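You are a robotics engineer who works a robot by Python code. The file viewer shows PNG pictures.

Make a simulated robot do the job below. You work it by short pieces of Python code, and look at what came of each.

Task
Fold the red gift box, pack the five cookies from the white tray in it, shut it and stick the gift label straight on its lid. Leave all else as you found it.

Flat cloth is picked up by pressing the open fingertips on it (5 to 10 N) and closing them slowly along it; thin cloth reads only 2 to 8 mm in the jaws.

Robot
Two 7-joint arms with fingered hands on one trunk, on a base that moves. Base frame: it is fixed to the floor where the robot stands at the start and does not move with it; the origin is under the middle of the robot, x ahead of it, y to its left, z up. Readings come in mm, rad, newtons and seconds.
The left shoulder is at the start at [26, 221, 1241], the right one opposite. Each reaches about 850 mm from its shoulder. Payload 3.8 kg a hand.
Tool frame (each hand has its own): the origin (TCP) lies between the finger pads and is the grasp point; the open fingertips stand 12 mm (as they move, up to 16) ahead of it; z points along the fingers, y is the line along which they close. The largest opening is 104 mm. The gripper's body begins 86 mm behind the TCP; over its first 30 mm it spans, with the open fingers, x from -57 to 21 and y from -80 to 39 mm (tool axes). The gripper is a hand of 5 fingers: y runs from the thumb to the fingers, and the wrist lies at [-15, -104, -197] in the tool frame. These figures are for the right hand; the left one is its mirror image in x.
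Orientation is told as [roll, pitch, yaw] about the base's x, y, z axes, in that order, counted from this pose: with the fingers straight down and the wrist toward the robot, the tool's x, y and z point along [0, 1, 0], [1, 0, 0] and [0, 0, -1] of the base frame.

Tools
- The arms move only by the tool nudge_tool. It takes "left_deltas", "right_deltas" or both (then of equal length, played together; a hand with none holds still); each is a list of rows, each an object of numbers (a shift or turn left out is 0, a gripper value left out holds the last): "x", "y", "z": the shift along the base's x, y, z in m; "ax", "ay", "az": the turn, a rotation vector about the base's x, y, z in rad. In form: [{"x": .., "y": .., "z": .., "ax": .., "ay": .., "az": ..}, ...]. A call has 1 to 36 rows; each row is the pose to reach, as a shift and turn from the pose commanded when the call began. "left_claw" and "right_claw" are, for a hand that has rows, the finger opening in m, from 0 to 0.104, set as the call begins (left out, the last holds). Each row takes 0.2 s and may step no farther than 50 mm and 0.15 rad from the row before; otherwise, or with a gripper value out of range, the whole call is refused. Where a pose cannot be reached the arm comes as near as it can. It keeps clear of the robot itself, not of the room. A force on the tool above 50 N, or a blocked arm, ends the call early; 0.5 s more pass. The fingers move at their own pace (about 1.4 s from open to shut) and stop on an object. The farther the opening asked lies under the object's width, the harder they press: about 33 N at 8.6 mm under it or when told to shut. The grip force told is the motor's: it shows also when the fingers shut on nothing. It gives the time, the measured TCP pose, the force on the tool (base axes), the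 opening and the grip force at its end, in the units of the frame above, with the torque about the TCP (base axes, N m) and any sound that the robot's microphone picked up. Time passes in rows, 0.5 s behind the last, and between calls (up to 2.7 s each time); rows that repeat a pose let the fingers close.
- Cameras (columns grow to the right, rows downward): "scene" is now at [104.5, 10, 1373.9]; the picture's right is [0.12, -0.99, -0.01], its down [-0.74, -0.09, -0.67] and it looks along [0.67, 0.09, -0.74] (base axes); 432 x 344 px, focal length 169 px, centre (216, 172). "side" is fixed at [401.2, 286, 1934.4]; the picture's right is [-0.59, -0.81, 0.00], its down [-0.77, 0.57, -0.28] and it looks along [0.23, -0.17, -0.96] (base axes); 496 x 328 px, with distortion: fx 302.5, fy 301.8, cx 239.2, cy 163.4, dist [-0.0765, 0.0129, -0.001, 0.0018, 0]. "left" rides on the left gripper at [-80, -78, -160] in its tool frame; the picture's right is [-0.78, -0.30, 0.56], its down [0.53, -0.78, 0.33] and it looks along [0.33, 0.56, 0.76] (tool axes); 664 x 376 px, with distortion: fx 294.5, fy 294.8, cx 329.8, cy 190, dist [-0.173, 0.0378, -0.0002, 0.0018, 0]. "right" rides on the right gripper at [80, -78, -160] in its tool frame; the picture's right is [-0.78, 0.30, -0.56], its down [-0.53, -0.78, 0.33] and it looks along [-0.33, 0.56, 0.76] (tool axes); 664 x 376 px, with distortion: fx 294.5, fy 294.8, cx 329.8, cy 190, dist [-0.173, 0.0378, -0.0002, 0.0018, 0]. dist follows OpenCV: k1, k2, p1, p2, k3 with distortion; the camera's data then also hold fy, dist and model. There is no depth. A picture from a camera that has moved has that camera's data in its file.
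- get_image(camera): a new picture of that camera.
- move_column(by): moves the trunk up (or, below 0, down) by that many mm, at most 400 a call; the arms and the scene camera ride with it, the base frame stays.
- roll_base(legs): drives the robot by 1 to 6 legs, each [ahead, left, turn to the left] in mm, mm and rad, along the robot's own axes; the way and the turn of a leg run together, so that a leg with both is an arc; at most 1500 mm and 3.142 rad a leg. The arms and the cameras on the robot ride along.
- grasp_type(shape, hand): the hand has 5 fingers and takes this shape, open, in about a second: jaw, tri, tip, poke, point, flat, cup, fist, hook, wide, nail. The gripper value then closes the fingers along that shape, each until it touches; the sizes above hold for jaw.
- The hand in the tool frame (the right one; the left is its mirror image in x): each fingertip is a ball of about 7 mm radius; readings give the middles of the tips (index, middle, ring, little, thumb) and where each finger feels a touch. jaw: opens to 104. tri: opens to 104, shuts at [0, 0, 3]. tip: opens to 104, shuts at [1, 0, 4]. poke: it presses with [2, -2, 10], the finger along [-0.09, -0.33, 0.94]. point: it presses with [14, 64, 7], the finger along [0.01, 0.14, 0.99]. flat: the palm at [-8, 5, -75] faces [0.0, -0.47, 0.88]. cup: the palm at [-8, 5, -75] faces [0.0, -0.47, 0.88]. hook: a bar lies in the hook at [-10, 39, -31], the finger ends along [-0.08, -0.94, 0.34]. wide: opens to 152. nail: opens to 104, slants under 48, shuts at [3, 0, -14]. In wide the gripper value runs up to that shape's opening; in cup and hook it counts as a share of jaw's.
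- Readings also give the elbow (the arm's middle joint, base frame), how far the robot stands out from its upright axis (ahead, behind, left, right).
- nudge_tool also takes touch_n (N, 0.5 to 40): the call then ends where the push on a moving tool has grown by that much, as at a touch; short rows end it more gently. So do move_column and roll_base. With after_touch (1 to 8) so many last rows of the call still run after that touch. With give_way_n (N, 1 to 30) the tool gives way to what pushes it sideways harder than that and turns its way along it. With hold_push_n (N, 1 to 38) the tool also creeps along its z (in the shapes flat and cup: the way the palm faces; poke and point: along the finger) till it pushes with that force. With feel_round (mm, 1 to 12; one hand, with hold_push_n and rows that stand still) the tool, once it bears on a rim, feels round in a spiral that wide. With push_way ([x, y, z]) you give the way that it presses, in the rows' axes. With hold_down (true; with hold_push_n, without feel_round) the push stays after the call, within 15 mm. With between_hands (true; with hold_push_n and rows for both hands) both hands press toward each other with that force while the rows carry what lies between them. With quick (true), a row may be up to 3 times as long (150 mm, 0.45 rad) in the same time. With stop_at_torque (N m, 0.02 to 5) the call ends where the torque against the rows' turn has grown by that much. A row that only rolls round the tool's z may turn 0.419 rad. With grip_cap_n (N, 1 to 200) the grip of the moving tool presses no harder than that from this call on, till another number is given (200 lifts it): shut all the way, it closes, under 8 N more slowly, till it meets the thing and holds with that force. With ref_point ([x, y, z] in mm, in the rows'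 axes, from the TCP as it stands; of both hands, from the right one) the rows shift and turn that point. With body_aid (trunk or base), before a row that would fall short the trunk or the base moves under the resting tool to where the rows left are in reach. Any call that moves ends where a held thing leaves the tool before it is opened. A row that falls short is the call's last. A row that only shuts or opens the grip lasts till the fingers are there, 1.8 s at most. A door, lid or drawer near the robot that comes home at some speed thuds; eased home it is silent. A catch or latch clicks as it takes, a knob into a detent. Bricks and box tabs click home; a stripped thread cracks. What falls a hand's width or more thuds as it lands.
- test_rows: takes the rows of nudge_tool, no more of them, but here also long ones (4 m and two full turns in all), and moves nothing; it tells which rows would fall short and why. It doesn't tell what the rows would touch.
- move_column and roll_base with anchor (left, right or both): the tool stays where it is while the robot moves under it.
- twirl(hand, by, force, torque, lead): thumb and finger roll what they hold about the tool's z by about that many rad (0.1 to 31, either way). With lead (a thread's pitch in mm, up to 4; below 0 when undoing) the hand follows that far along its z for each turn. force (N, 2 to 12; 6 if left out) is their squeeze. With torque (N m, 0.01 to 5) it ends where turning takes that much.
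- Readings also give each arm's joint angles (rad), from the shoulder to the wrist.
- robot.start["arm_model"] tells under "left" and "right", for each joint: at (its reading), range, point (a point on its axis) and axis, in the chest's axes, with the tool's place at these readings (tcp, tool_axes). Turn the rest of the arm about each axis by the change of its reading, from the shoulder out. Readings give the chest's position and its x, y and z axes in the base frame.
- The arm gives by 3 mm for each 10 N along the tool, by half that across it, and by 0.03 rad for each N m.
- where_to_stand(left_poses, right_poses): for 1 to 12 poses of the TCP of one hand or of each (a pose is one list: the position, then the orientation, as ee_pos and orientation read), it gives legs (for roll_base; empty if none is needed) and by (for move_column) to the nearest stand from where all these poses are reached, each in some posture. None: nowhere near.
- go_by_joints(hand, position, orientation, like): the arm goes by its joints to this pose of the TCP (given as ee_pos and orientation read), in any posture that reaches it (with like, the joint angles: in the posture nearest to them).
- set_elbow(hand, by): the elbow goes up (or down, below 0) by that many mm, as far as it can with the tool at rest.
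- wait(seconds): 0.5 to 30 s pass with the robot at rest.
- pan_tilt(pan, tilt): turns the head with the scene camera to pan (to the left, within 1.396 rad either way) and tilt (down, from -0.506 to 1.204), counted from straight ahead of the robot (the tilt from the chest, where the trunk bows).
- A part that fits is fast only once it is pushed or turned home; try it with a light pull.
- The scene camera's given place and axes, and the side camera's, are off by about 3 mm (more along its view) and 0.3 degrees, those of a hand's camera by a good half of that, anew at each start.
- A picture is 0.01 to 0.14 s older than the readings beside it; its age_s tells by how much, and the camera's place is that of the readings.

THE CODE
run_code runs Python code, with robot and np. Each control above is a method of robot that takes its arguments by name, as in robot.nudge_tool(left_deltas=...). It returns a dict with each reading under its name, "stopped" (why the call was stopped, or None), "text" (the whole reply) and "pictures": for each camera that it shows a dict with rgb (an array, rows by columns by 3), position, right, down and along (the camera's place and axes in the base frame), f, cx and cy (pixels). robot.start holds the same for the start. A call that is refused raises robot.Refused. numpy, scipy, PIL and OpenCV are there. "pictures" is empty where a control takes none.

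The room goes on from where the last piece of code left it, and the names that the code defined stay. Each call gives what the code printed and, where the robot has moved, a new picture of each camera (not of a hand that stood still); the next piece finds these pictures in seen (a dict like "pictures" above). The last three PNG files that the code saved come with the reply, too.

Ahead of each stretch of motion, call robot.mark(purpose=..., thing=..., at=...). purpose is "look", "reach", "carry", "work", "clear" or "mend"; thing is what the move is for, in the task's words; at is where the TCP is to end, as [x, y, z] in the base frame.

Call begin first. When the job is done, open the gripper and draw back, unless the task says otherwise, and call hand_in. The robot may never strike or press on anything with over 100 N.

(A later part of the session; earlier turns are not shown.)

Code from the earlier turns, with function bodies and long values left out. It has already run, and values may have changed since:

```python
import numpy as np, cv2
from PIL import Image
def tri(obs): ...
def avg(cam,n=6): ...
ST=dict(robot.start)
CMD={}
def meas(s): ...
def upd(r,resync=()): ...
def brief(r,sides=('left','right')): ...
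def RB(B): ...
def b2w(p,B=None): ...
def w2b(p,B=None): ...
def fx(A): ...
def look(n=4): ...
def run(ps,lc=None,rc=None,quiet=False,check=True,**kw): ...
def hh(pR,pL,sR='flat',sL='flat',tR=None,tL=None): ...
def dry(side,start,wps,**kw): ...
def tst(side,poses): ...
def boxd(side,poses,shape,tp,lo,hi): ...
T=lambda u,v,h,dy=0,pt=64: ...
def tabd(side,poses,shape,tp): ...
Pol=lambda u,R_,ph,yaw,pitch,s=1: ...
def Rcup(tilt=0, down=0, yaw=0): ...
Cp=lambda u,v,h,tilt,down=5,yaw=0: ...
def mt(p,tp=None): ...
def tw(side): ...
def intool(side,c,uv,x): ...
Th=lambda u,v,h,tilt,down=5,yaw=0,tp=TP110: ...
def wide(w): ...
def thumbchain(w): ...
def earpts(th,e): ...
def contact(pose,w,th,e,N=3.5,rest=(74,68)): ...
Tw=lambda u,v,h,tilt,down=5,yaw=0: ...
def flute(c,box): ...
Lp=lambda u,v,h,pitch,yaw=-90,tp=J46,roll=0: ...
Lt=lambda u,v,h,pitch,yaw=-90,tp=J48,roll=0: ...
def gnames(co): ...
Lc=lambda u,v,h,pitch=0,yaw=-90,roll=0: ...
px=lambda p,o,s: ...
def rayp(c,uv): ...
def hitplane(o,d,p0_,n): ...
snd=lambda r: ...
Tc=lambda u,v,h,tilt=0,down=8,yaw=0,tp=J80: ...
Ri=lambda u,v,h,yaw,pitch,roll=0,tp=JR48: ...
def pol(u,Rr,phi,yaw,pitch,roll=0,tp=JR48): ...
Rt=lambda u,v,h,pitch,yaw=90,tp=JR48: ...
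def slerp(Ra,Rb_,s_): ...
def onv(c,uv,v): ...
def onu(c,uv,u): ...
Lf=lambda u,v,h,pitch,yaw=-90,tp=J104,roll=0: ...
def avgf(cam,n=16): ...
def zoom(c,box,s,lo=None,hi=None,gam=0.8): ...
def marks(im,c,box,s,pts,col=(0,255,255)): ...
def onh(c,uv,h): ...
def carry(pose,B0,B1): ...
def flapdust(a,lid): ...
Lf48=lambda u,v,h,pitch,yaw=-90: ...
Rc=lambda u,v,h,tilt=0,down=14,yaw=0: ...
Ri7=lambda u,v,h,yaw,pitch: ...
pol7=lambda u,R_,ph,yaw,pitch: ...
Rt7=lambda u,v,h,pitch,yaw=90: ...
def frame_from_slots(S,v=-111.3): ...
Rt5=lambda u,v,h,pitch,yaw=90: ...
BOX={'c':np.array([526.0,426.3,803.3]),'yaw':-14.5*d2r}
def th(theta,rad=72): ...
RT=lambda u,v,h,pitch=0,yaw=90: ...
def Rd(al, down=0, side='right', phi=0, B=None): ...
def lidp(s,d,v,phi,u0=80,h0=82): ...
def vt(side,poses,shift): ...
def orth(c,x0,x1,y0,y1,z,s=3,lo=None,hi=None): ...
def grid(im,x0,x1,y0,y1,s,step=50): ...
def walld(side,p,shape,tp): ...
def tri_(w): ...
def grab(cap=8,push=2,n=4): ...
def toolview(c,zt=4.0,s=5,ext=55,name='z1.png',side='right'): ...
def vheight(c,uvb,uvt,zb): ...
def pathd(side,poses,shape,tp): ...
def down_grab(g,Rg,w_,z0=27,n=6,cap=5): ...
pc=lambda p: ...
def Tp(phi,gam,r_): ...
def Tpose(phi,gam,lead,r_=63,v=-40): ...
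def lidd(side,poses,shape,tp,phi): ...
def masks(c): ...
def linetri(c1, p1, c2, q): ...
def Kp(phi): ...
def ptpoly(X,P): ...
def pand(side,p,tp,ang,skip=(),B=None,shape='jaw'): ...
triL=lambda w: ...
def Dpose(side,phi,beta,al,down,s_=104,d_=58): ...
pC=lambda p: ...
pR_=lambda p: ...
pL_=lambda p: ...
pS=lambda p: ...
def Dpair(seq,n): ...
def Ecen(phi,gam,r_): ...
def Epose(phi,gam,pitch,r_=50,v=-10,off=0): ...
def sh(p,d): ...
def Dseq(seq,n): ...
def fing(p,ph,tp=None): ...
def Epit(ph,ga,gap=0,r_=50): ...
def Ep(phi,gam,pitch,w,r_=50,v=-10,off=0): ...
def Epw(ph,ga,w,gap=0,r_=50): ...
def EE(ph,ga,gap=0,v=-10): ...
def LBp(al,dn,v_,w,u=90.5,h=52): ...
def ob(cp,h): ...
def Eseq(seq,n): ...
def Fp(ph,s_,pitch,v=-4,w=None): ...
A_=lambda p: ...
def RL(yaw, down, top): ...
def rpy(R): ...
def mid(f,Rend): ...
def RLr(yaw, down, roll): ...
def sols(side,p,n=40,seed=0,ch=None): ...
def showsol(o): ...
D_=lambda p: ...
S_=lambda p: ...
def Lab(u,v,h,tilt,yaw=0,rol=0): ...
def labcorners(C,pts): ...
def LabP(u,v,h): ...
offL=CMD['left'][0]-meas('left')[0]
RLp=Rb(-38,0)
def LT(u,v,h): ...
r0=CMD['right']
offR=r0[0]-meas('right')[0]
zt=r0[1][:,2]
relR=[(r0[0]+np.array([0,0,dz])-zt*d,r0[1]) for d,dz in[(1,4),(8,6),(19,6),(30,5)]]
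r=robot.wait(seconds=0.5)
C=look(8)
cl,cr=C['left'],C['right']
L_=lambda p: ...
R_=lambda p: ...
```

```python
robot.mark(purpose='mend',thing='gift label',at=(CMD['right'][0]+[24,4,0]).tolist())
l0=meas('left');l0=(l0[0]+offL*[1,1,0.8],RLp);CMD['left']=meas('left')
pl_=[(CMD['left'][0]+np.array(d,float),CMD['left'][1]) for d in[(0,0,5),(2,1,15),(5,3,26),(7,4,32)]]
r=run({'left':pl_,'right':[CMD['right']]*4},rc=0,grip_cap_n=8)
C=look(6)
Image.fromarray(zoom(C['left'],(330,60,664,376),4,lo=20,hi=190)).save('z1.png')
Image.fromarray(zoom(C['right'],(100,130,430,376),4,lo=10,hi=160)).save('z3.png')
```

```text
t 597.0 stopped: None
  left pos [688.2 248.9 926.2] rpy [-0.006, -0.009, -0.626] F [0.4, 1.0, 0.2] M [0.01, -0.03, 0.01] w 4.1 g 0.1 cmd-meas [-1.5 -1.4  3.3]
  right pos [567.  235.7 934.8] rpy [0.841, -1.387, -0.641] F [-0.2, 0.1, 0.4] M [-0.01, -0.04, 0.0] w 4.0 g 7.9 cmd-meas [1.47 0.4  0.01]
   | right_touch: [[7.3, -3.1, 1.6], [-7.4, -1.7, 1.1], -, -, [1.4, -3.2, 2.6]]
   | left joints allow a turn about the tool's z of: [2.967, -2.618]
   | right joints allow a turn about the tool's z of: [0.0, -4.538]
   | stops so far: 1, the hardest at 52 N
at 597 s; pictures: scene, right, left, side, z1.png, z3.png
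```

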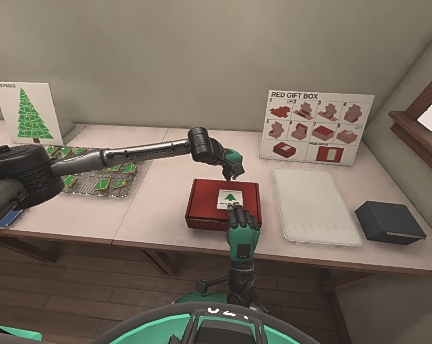

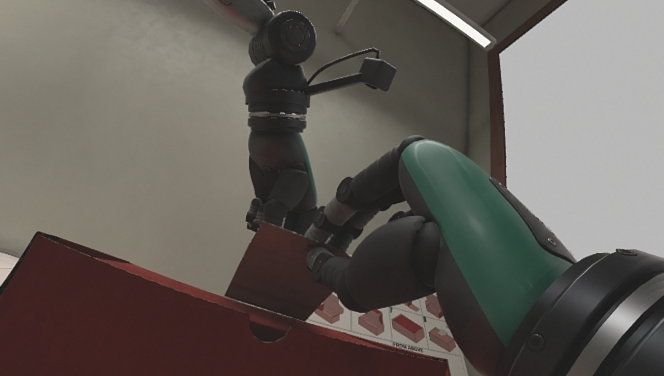

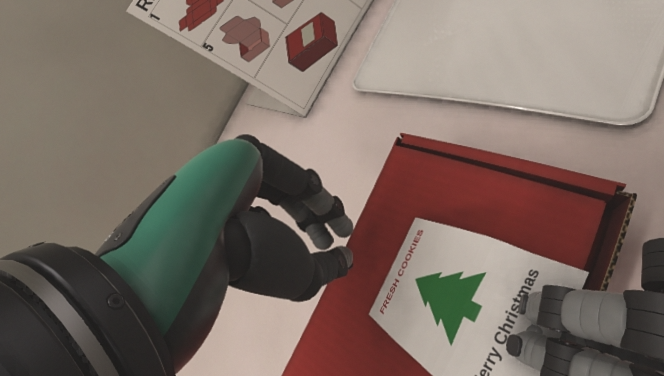

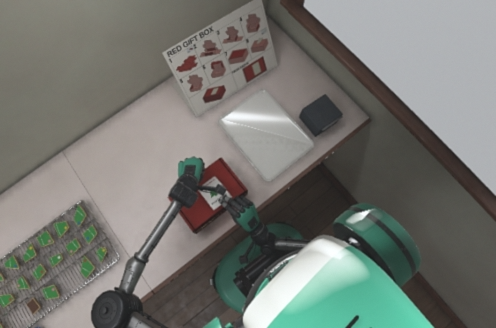

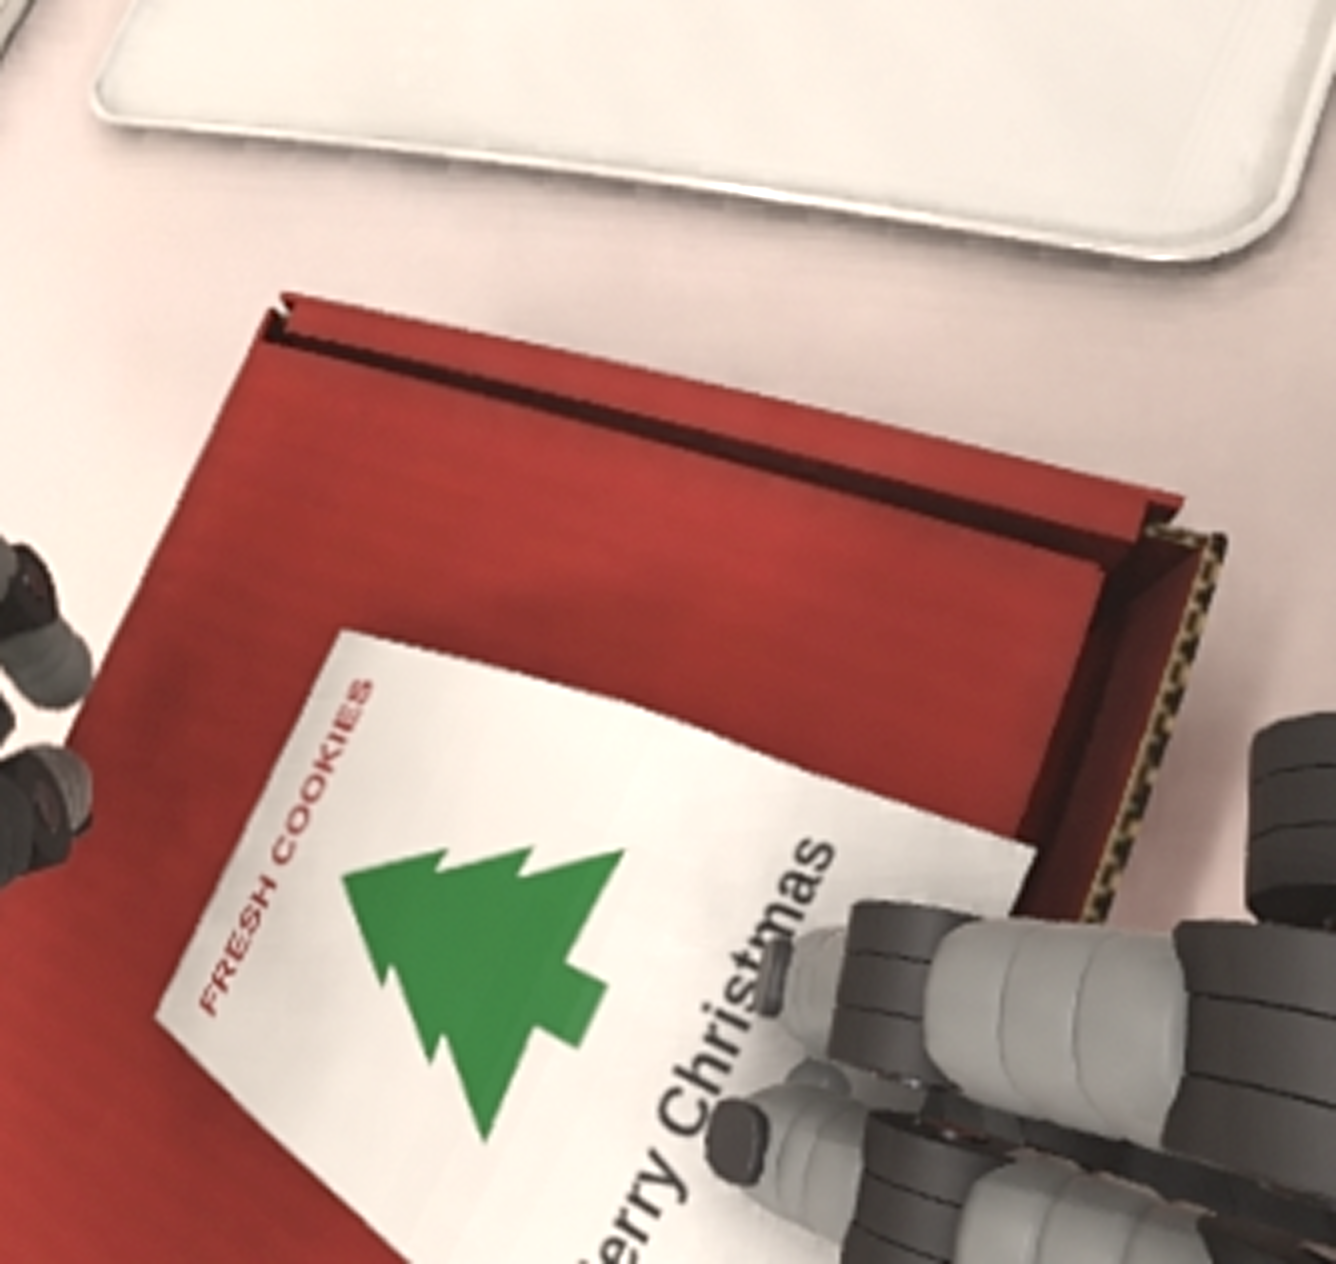

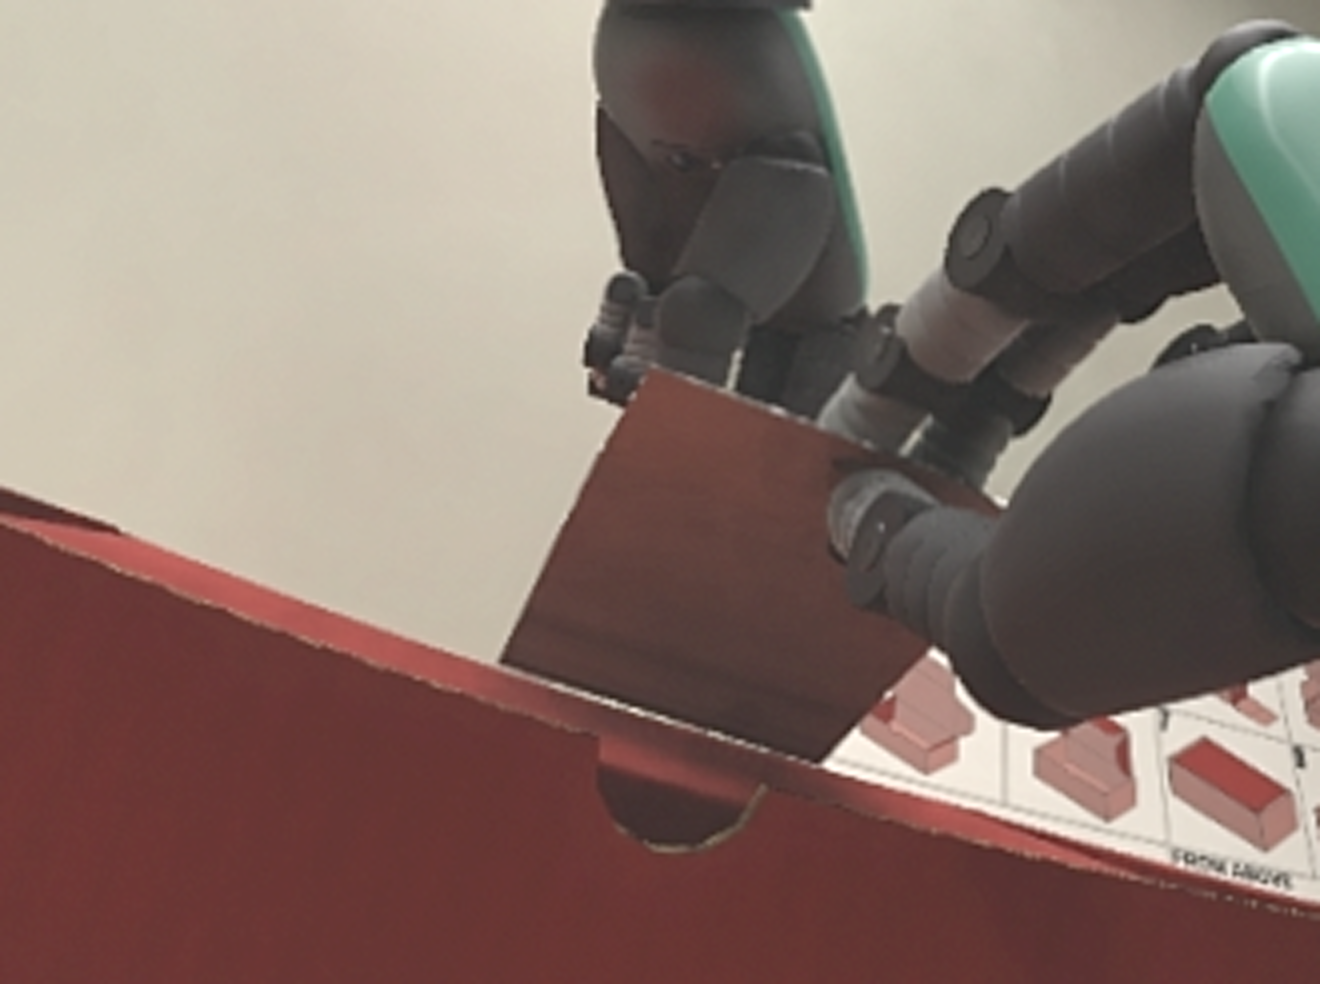

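```python
C=look(8);cl,cr=C['left'],C['right']
Image.fromarray(zoom(C['left'],(330,60,664,376),4,lo=20,hi=190)).save('z1.png')
Image.fromarray(zoom(C['right'],(100,130,430,376),4,lo=10,hi=160)).save('z3.png')
Image.fromarray(np.concatenate([zoom(avgf('scene',12),(178,165,268,240),10,lo=20,hi=220),zoom(avgf('side',12),(162,155,252,230),10,lo=20,hi=220)],1)).save('z2.png')
L_=lambda p:(cl,px(p,(330,60),4));R_=lambda p:(cr,px(p,(100,130),4))
for nm,v in {'FL':[L_((154,1019)),R_((499,662))],'FR':[L_((341,629)),R_((820,763))]}.items():
    X,e=tri(v);print(nm,w2b(X).round(1),np.round(e,1).tolist())
print('lid BR',ob(L_((262,342)),83),'FR',ob(L_((1104,570)),78.5),'hinge',ob(L_((70,742)),83))
print(ST['right_fingertips'])
```

```text
FL [30.  18.  83.7] [[0.5, -0.7], [-0.5, -0.4]]
FR [ 31.  -59.   82.8] [[0.3, -0.4], [-0.4, -0.1]]
lid BR [73.1, -108.1, 83.0] FR [-76.2, -109.5, 78.5] hinge [72.6, -17.5, 83.0]
[[7.8, 2.6, 3.8], [-9.1, 3.5, 1.8], [-25.2, -7.0, -59.6], [-36.0, -8.4, -65.2], [1.3, -9.0, 1.8]]
at 597 s; pictures: z1.png, z3.png, z2.png
```

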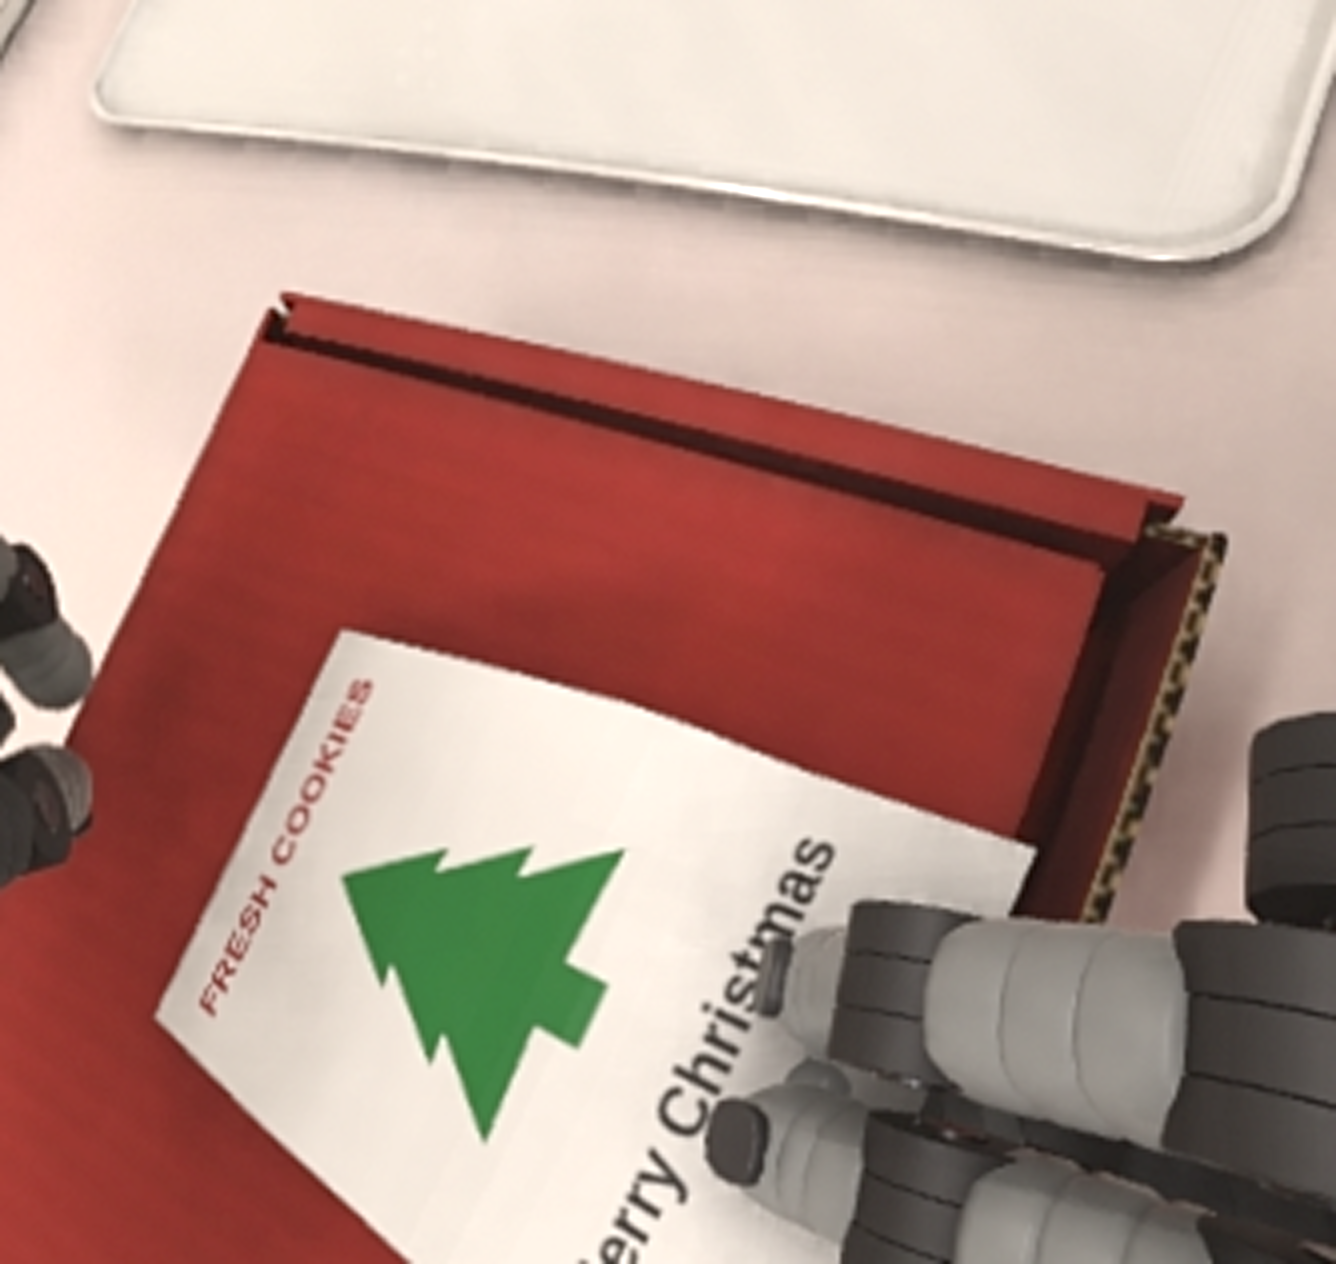

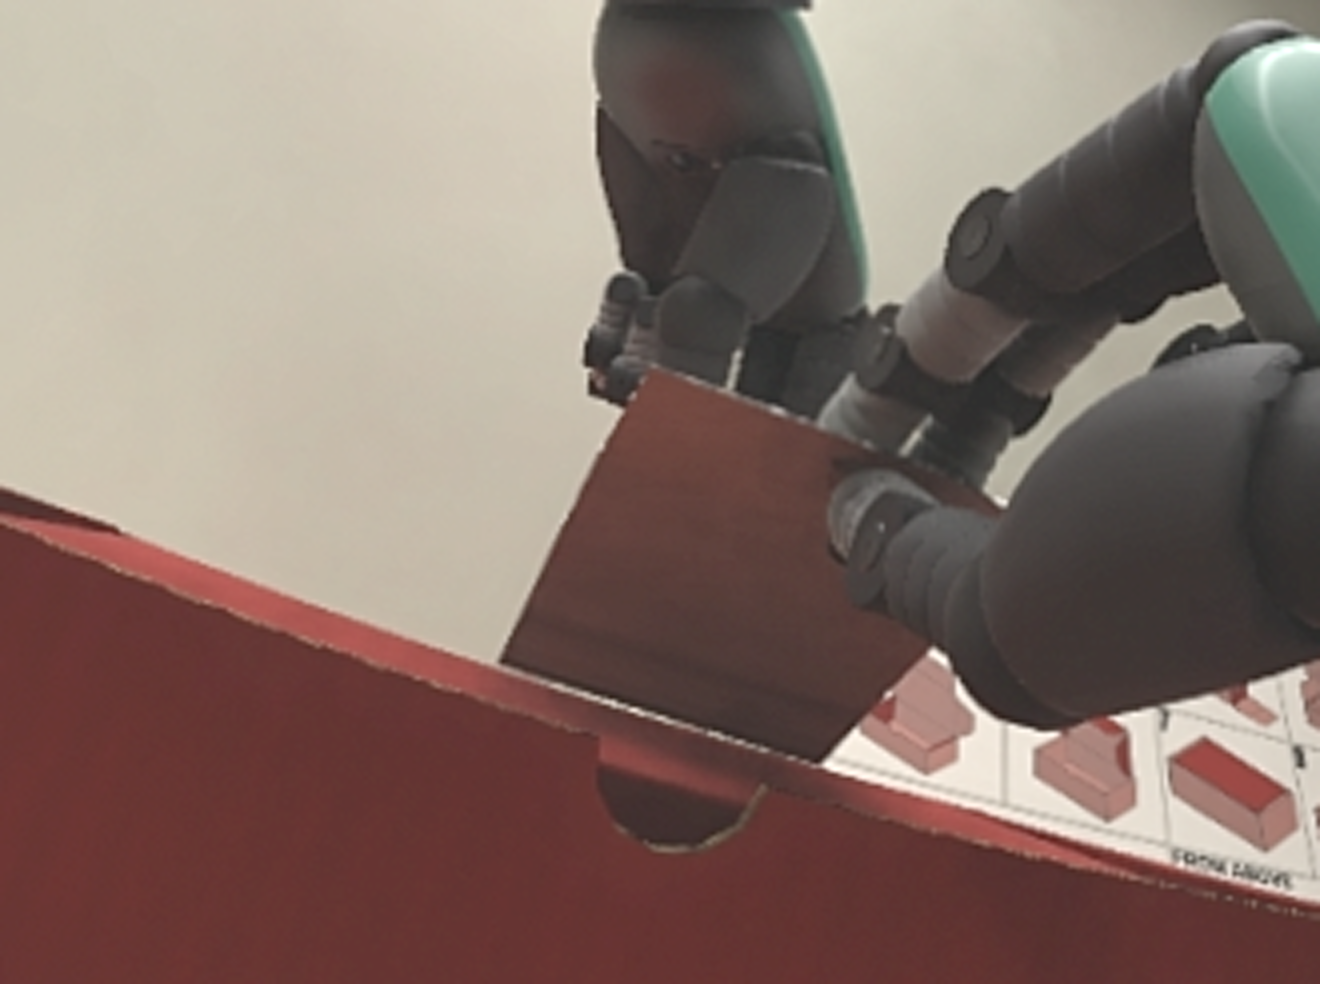

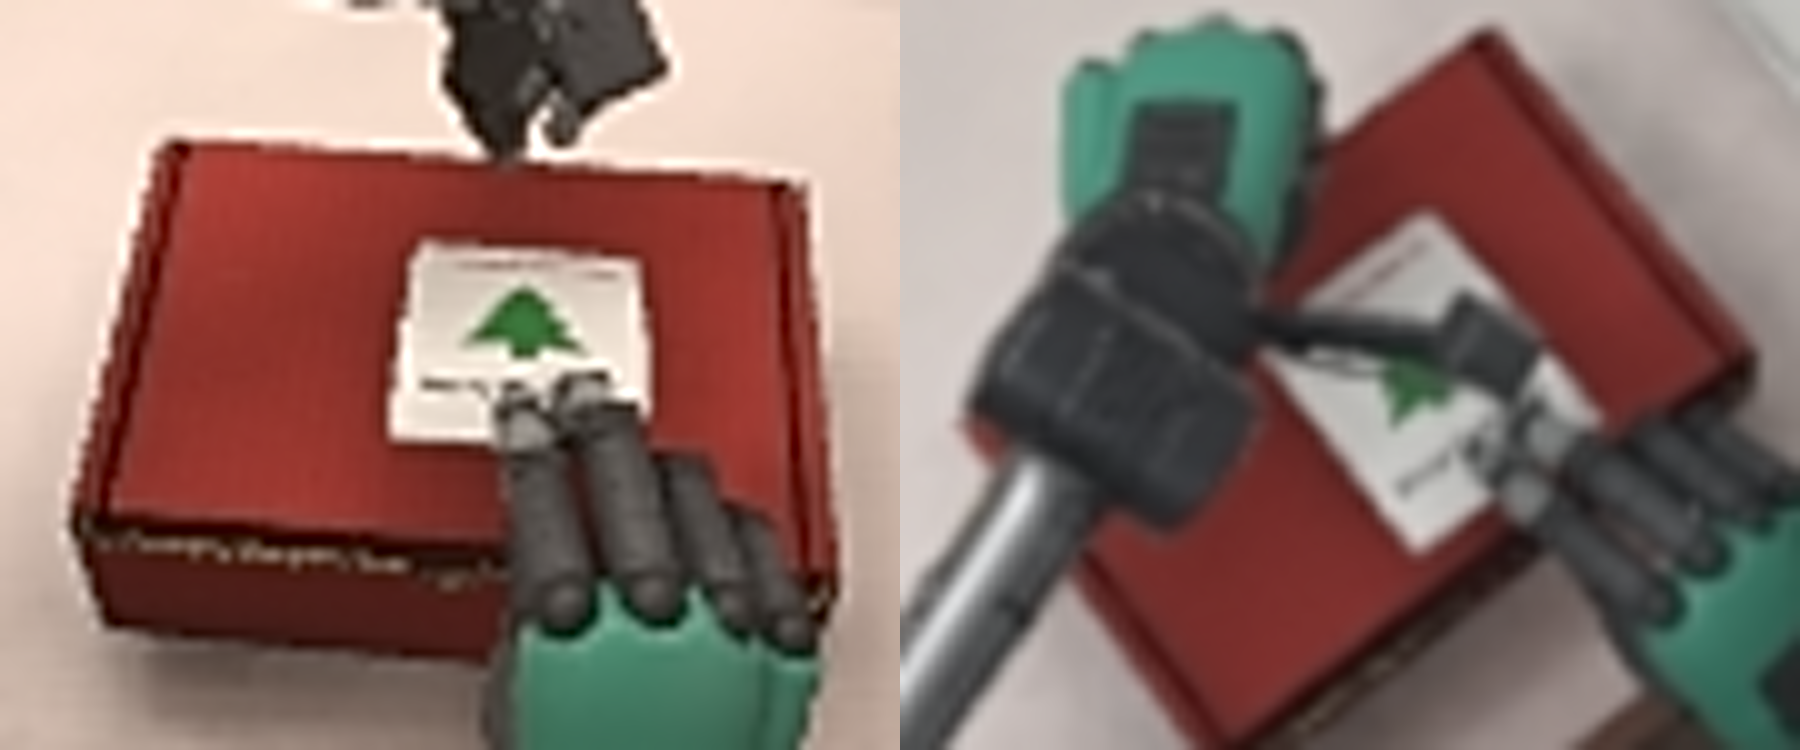

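```python
BOX['c'][:2]=b2w([-4.3,0,0])[:2]
r0=CMD['right']
pr=[sh(r0,d) for d in[(2,0,3),(9,0.3,5),(17,0.6,5),(23,0.7,2),(23.5,0.7,-2),(23,0.7,-5)]]
r=run({'right':pr},quiet=True);print(w2b(meas('right')[0]),r['right_ft_force'],r['right_grip_width'])
cl=fx({'left':avg('left',4)})['left'];cr=fx({'right':avg('right',4)})['right']
Image.fromarray(zoom(cl,(330,60,664,376),4,lo=20,hi=190)).save('z1.png')
Image.fromarray(zoom(cr,(100,130,430,376),4,lo=10,hi=160)).save('z3.png')
```

```text
[-38.52 -25.71 125.3 ] [-0.5, 0.4, 0.1] 1.9
at 599 s; pictures: scene, right, side, z1.png, z3.png
```

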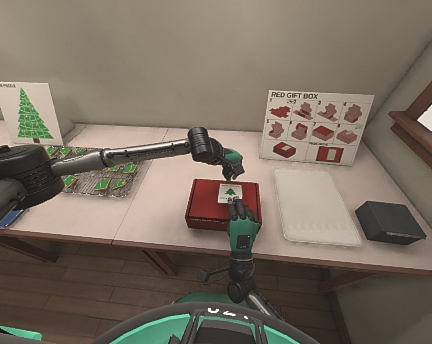

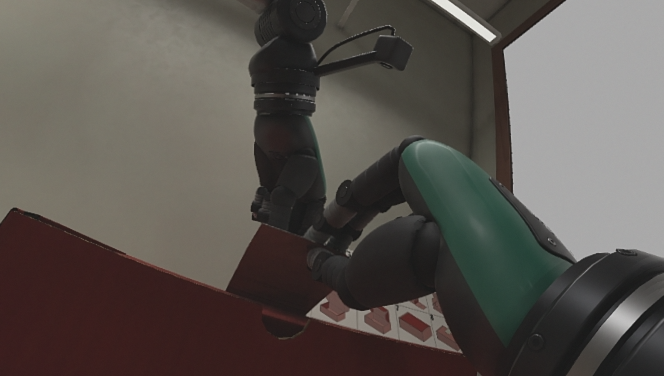

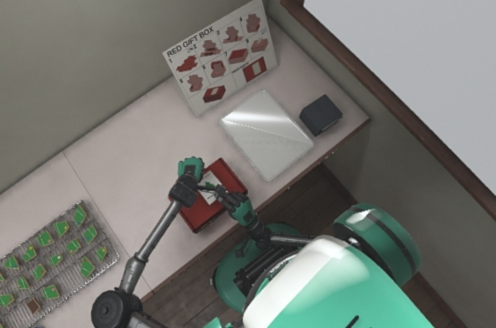

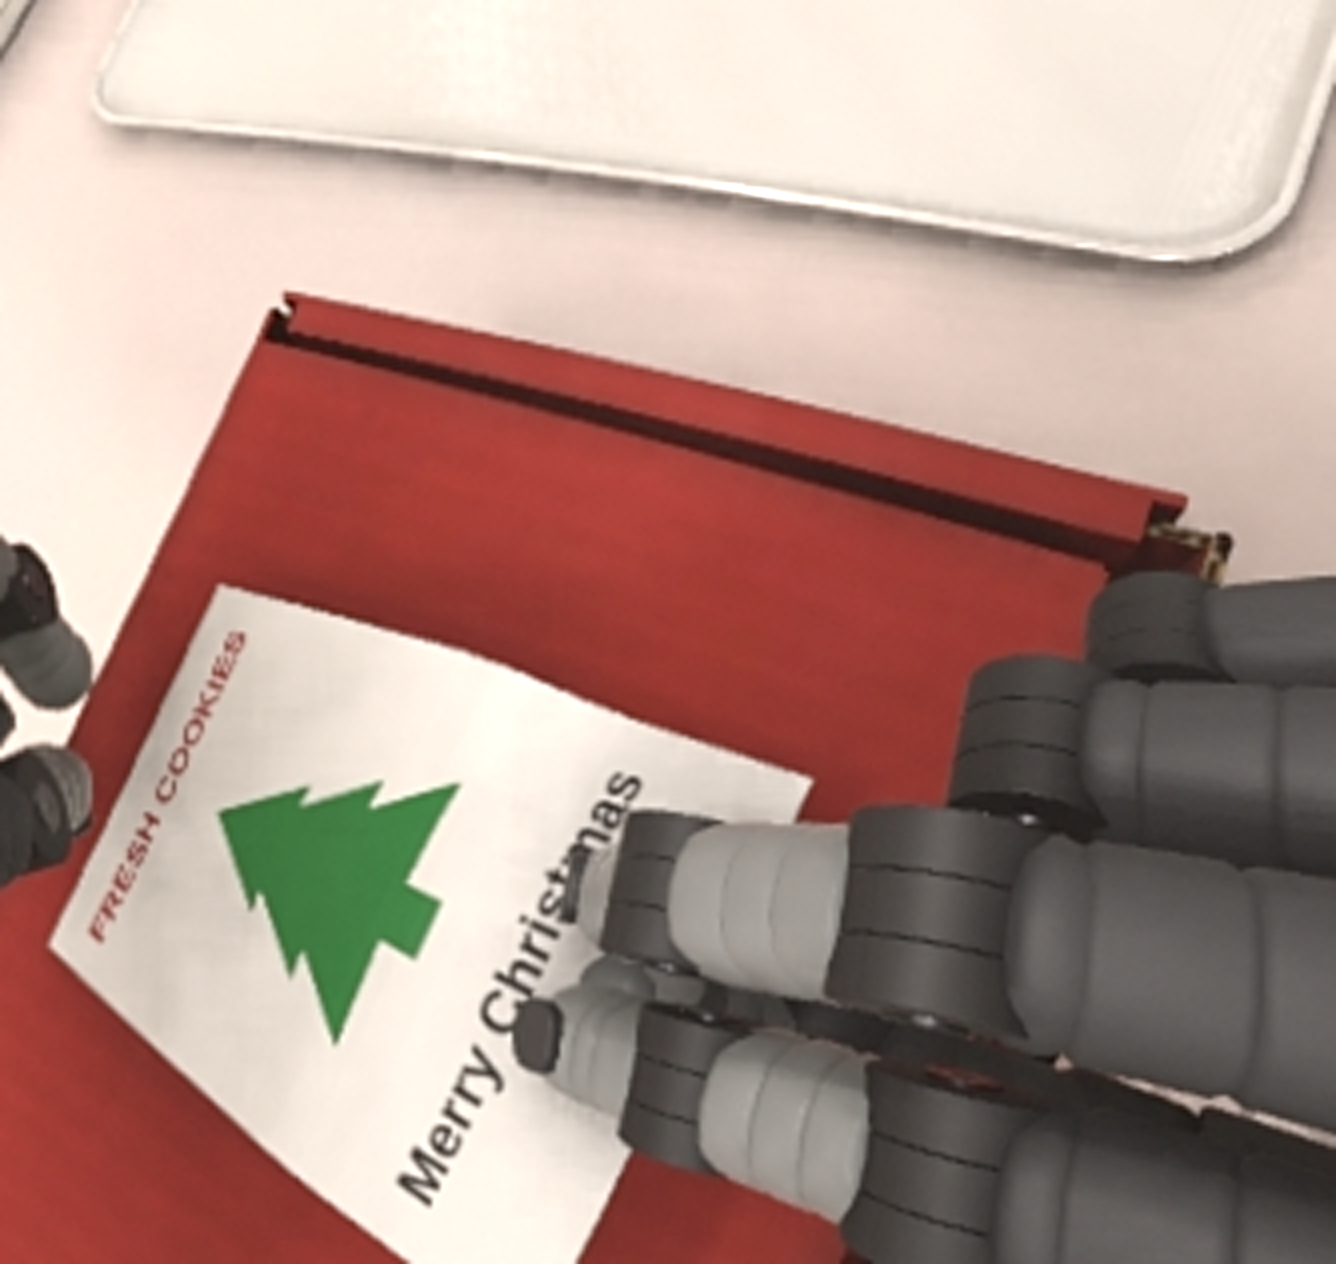

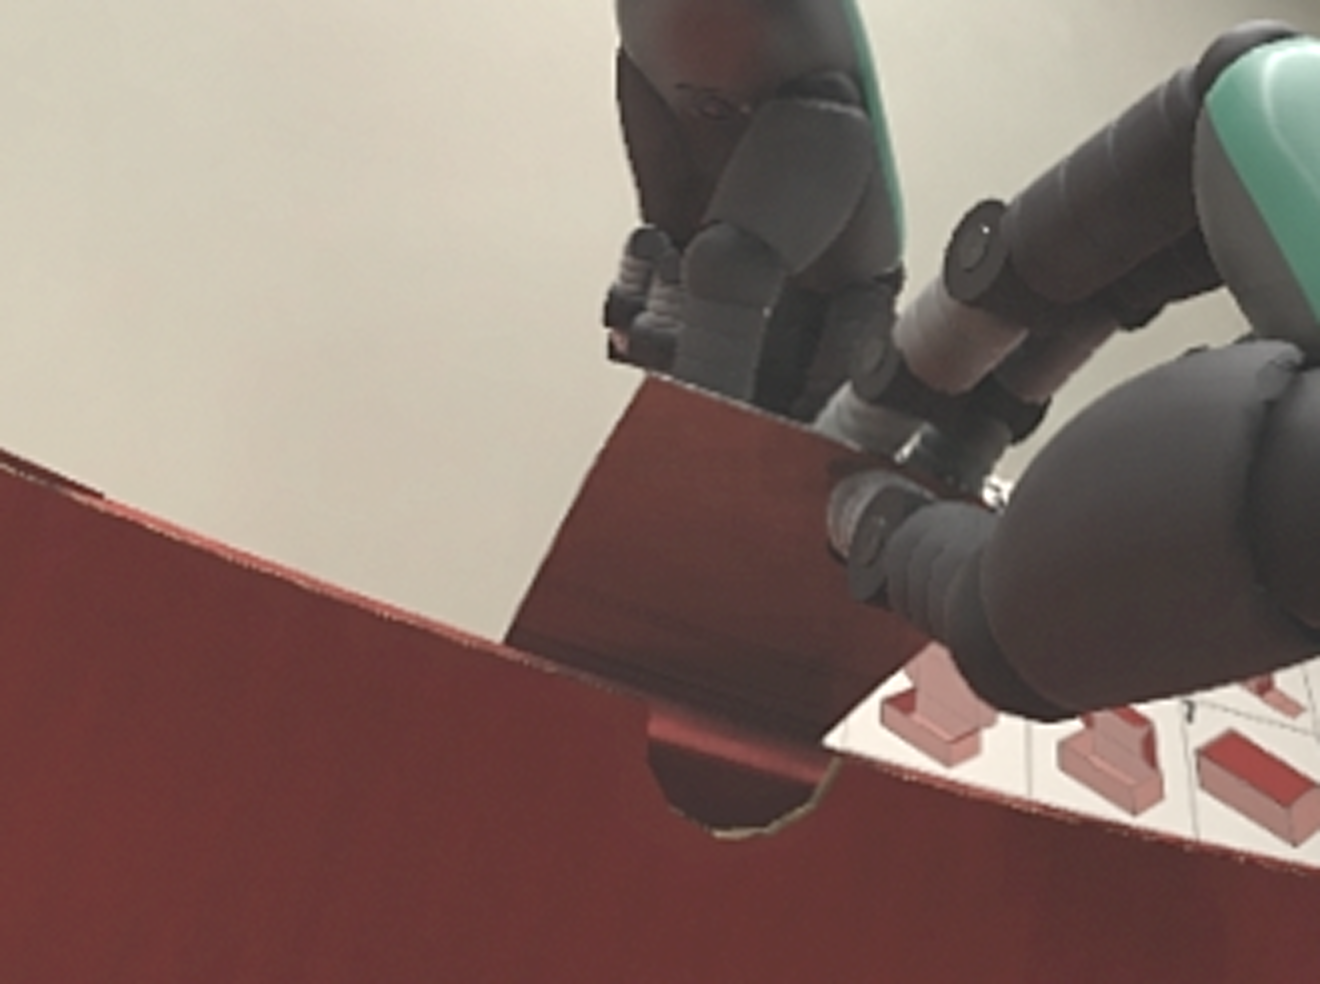

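```python
L_=lambda p:(cl,px(p,(330,60),4));R_=lambda p:(cr,px(p,(100,130),4));o=[]
for nm,v in {'FL':[L_((48,946)),R_((503,643))],'FR':[L_((219,583)),R_((822,743))]}.items():
    X,e=tri(v);o.append(w2b(X));print(nm,w2b(X).round(1),np.round(e,1).tolist())
print('hinge',ob(L_((264,342)),83),ob(L_((72,742)),83))
assert abs(o[0][0]-o[1][0])<3 and 55<o[0][0]<63
CMD['left']=(meas('left')[0]+offL*[1,1,0.8],RLp)
c_l=meas('left')
def LT2(u,v,h): return (b2w([u,v,h]),c_l[1])
CMD['left']=(c_l[0]+np.array([-1.5,-1.4,3.3]),c_l[1])
e_=np.array([-1.5,-1.4,3.3])*0.5
pl_=[(LT2(*q)[0]+e_,c_l[1]) for q in[(52,-16,119),(45,-18.5,110),(41.5,-19.5,102),(41,-19.5,97.5)]]
r0=CMD['right'];pr=[sh(r0,d) for d in[(0,0,0),(0,0,-1),(1.5,0,-3),(2.5,0,-4)]]
robot.mark(purpose='work',thing='gift label',at=b2w([41,-19.5,94]).tolist())
r=run({'left':pl_,'right':pr},quiet=True)
r=run({'left':[CMD['left']]*7},hold_push_n=12,hold_down=True);brief(r,['right'])
print(w2b(meas('left')[0]),tw('left'),w2b(meas('right')[0]))
C=look(4)
Image.fromarray(zoom(C['left'],(290,60,664,376),4,lo=20,hi=190)).save('z1.png')
Image.fromarray(zoom(C['right'],(100,130,430,376),4,lo=10,hi=160)).save('z3.png')
```

```text
FL [61.1 18.2 82.5] [[0.5, -0.6], [-0.6, -0.4]]
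FR [ 62.6 -59.3  82.2] [[0.9, -0.9], [-1.0, -0.3]]
hinge [77.2, -108.3, 83.0] [76.7, -17.8, 83.0]
t 601.6 stopped: None
  left pos [671.1 244.3 898.7] rpy [-0.007, -0.016, -0.628] F [-1.5, 1.3, 13.9] M [0.07, 0.13, -0.02] w 2.2 g 0.1 cmd-meas [0. 0. 0.]
   | left_mean force: [-1.61, 0.83, 9.72]
   | left_still pressing with: 12
   | left_touch: [-, [13.2, 6.0, 12.0], -, -, [-3.0, -14.1, 11.5]]
   | right_mean force: [0.66, -0.21, -0.79]
   | right_touch: [[8.1, -2.3, 2.2], [-7.5, -1.9, 0.8], -, -, [0.9, -4.0, 4.4]]
   | left joints allow a turn about the tool's z of: [3.142, -2.618]
   | stops so far: 1, the hardest at 52 N
t 601.6 stopped: None
  right pos [593.5 235.2 925.5] rpy [0.841, -1.388, -0.643] F [1.2, -0.7, -1.4] M [0.0, 0.02, 0.0] w 1.8 g 7.9 cmd-meas [0.44 2.18 0.31]
   | left_mean force: [-1.61, 0.83, 9.72]
   | left_still pressing with: 12
   | left_touch: [-, [13.2, 6.0, 12.0], -, -, [-3.0, -14.1, 11.5]]
   | right_mean force: [0.66, -0.21, -0.79]
   | right_touch: [[8.1, -2.3, 2.2], [-7.5, -1.9, 0.8], -, -, [0.9, -4.0, 4.4]]
   | left joints allow a turn about the tool's z of: [3.142, -2.618]
   | stops so far: 1, the hardest at 52 N
[ 41.94 -19.64  95.4 ] [None, [54.8, -13.0, 83.4], None, None, [29.0, -13.7, 83.7]] [-35.85 -26.97 122.2 ]
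at 602 s; pictures: scene, right, left, side, z1.png, z3.png
```

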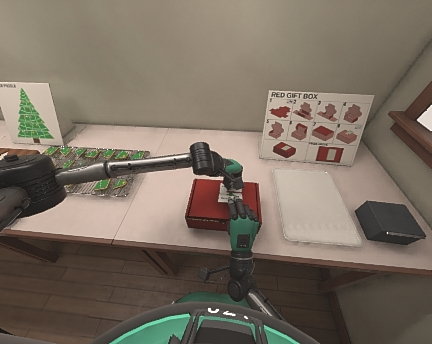

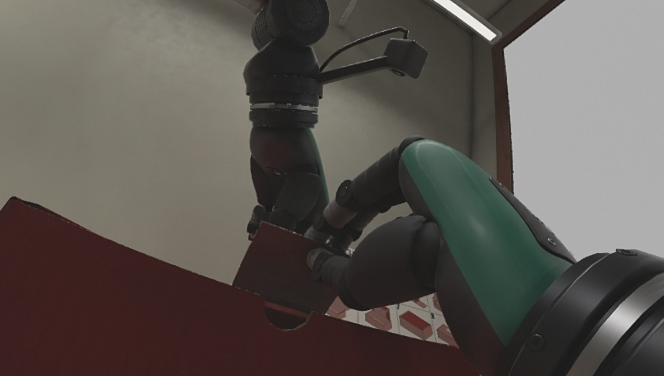

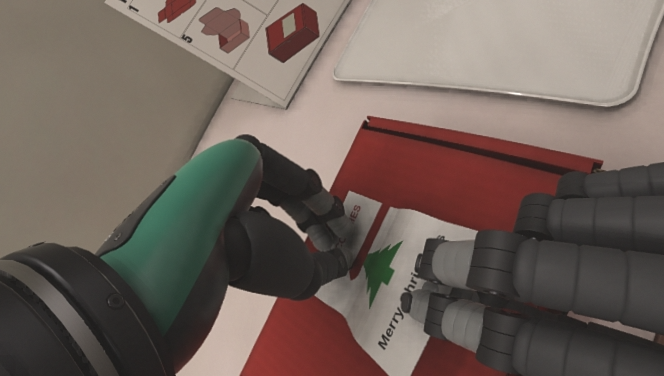

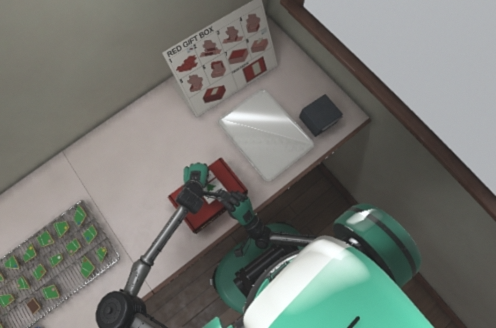

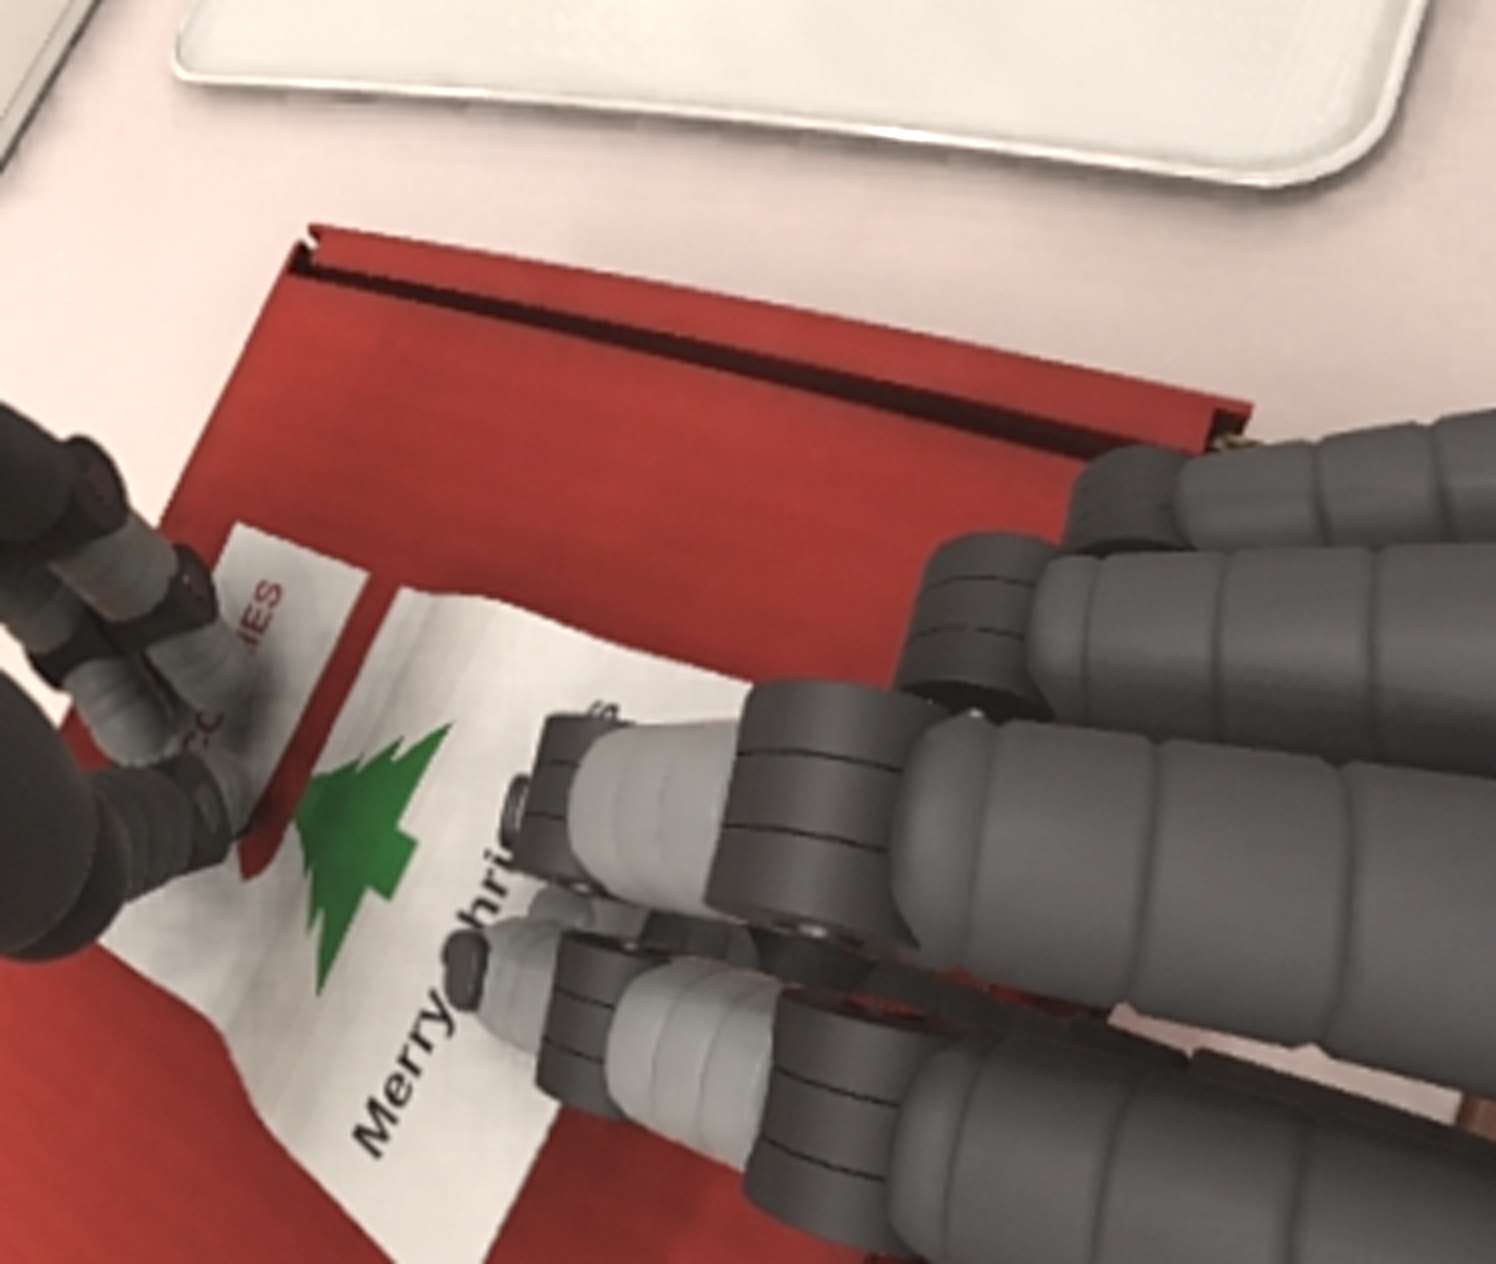

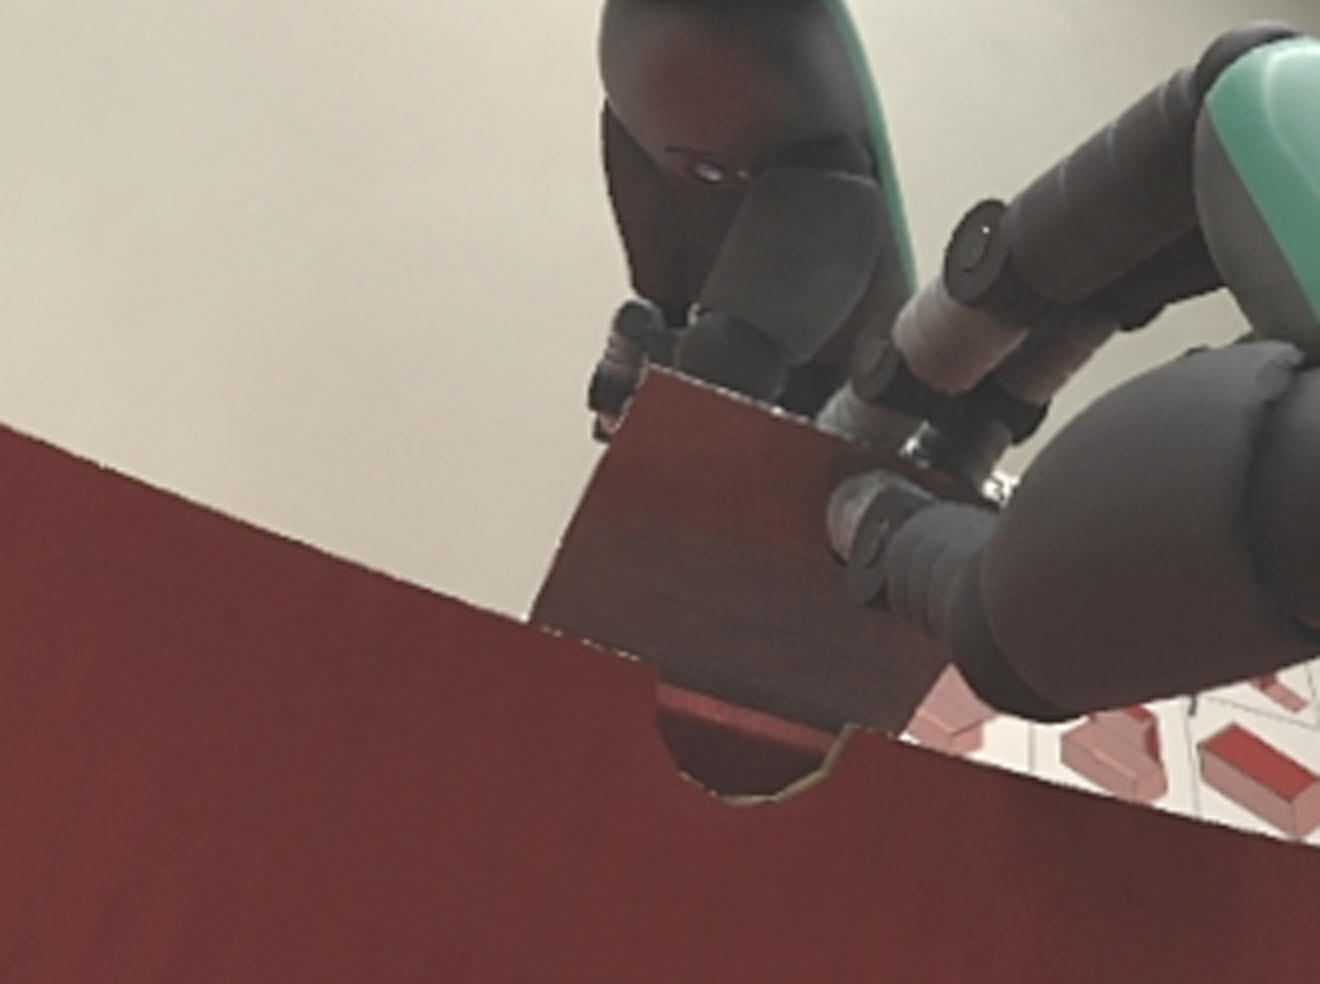

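```python
r0=CMD['right']
robot.mark(purpose='clear',thing='gift label',at=sh(r0,(-30,-5,5))[0].tolist())
r=run({'right':[sh(r0,(0,0,d)) for d in(0,1.5,3,4)]},rc=19)
print(ST['right_fingertips'],ST['left_ft_force'])
C=look(4)
Image.fromarray(zoom(C['left'],(290,60,664,376),4,lo=20,hi=190)).save('z1.png')
Image.fromarray(zoom(C['right'],(200,180,400,340),6,lo=5,hi=120)).save('z3.png')
```

```text
t 604.6 stopped: None
  right pos [592.9 236.5 929.6] rpy [0.846, -1.388, -0.647] F [0.7, -0.6, 0.8] M [0.0, -0.01, -0.03] w 18.5 g 0.0 cmd-meas [1.04 0.88 0.21]
   | left_still pressing with: 12
   | left_touch: [[-5.1, 9.9, 12.1], [13.2, 4.9, 11.2], -, -, [-3.7, -12.0, 11.8]]
   | right joints allow a turn about the tool's z of: [0.175, -4.712]
   | stops so far: 1, the hardest at 52 N
[[9.3, 16.2, 3.5], [-8.9, 16.4, 4.1], [-24.7, -6.9, -55.7], [-37.3, -7.6, -61.1], [0.2, -17.7, 3.2]] [-0.4, -1.7, 11.2]
at 605 s; pictures: scene, right, side, z1.png, z3.png
```

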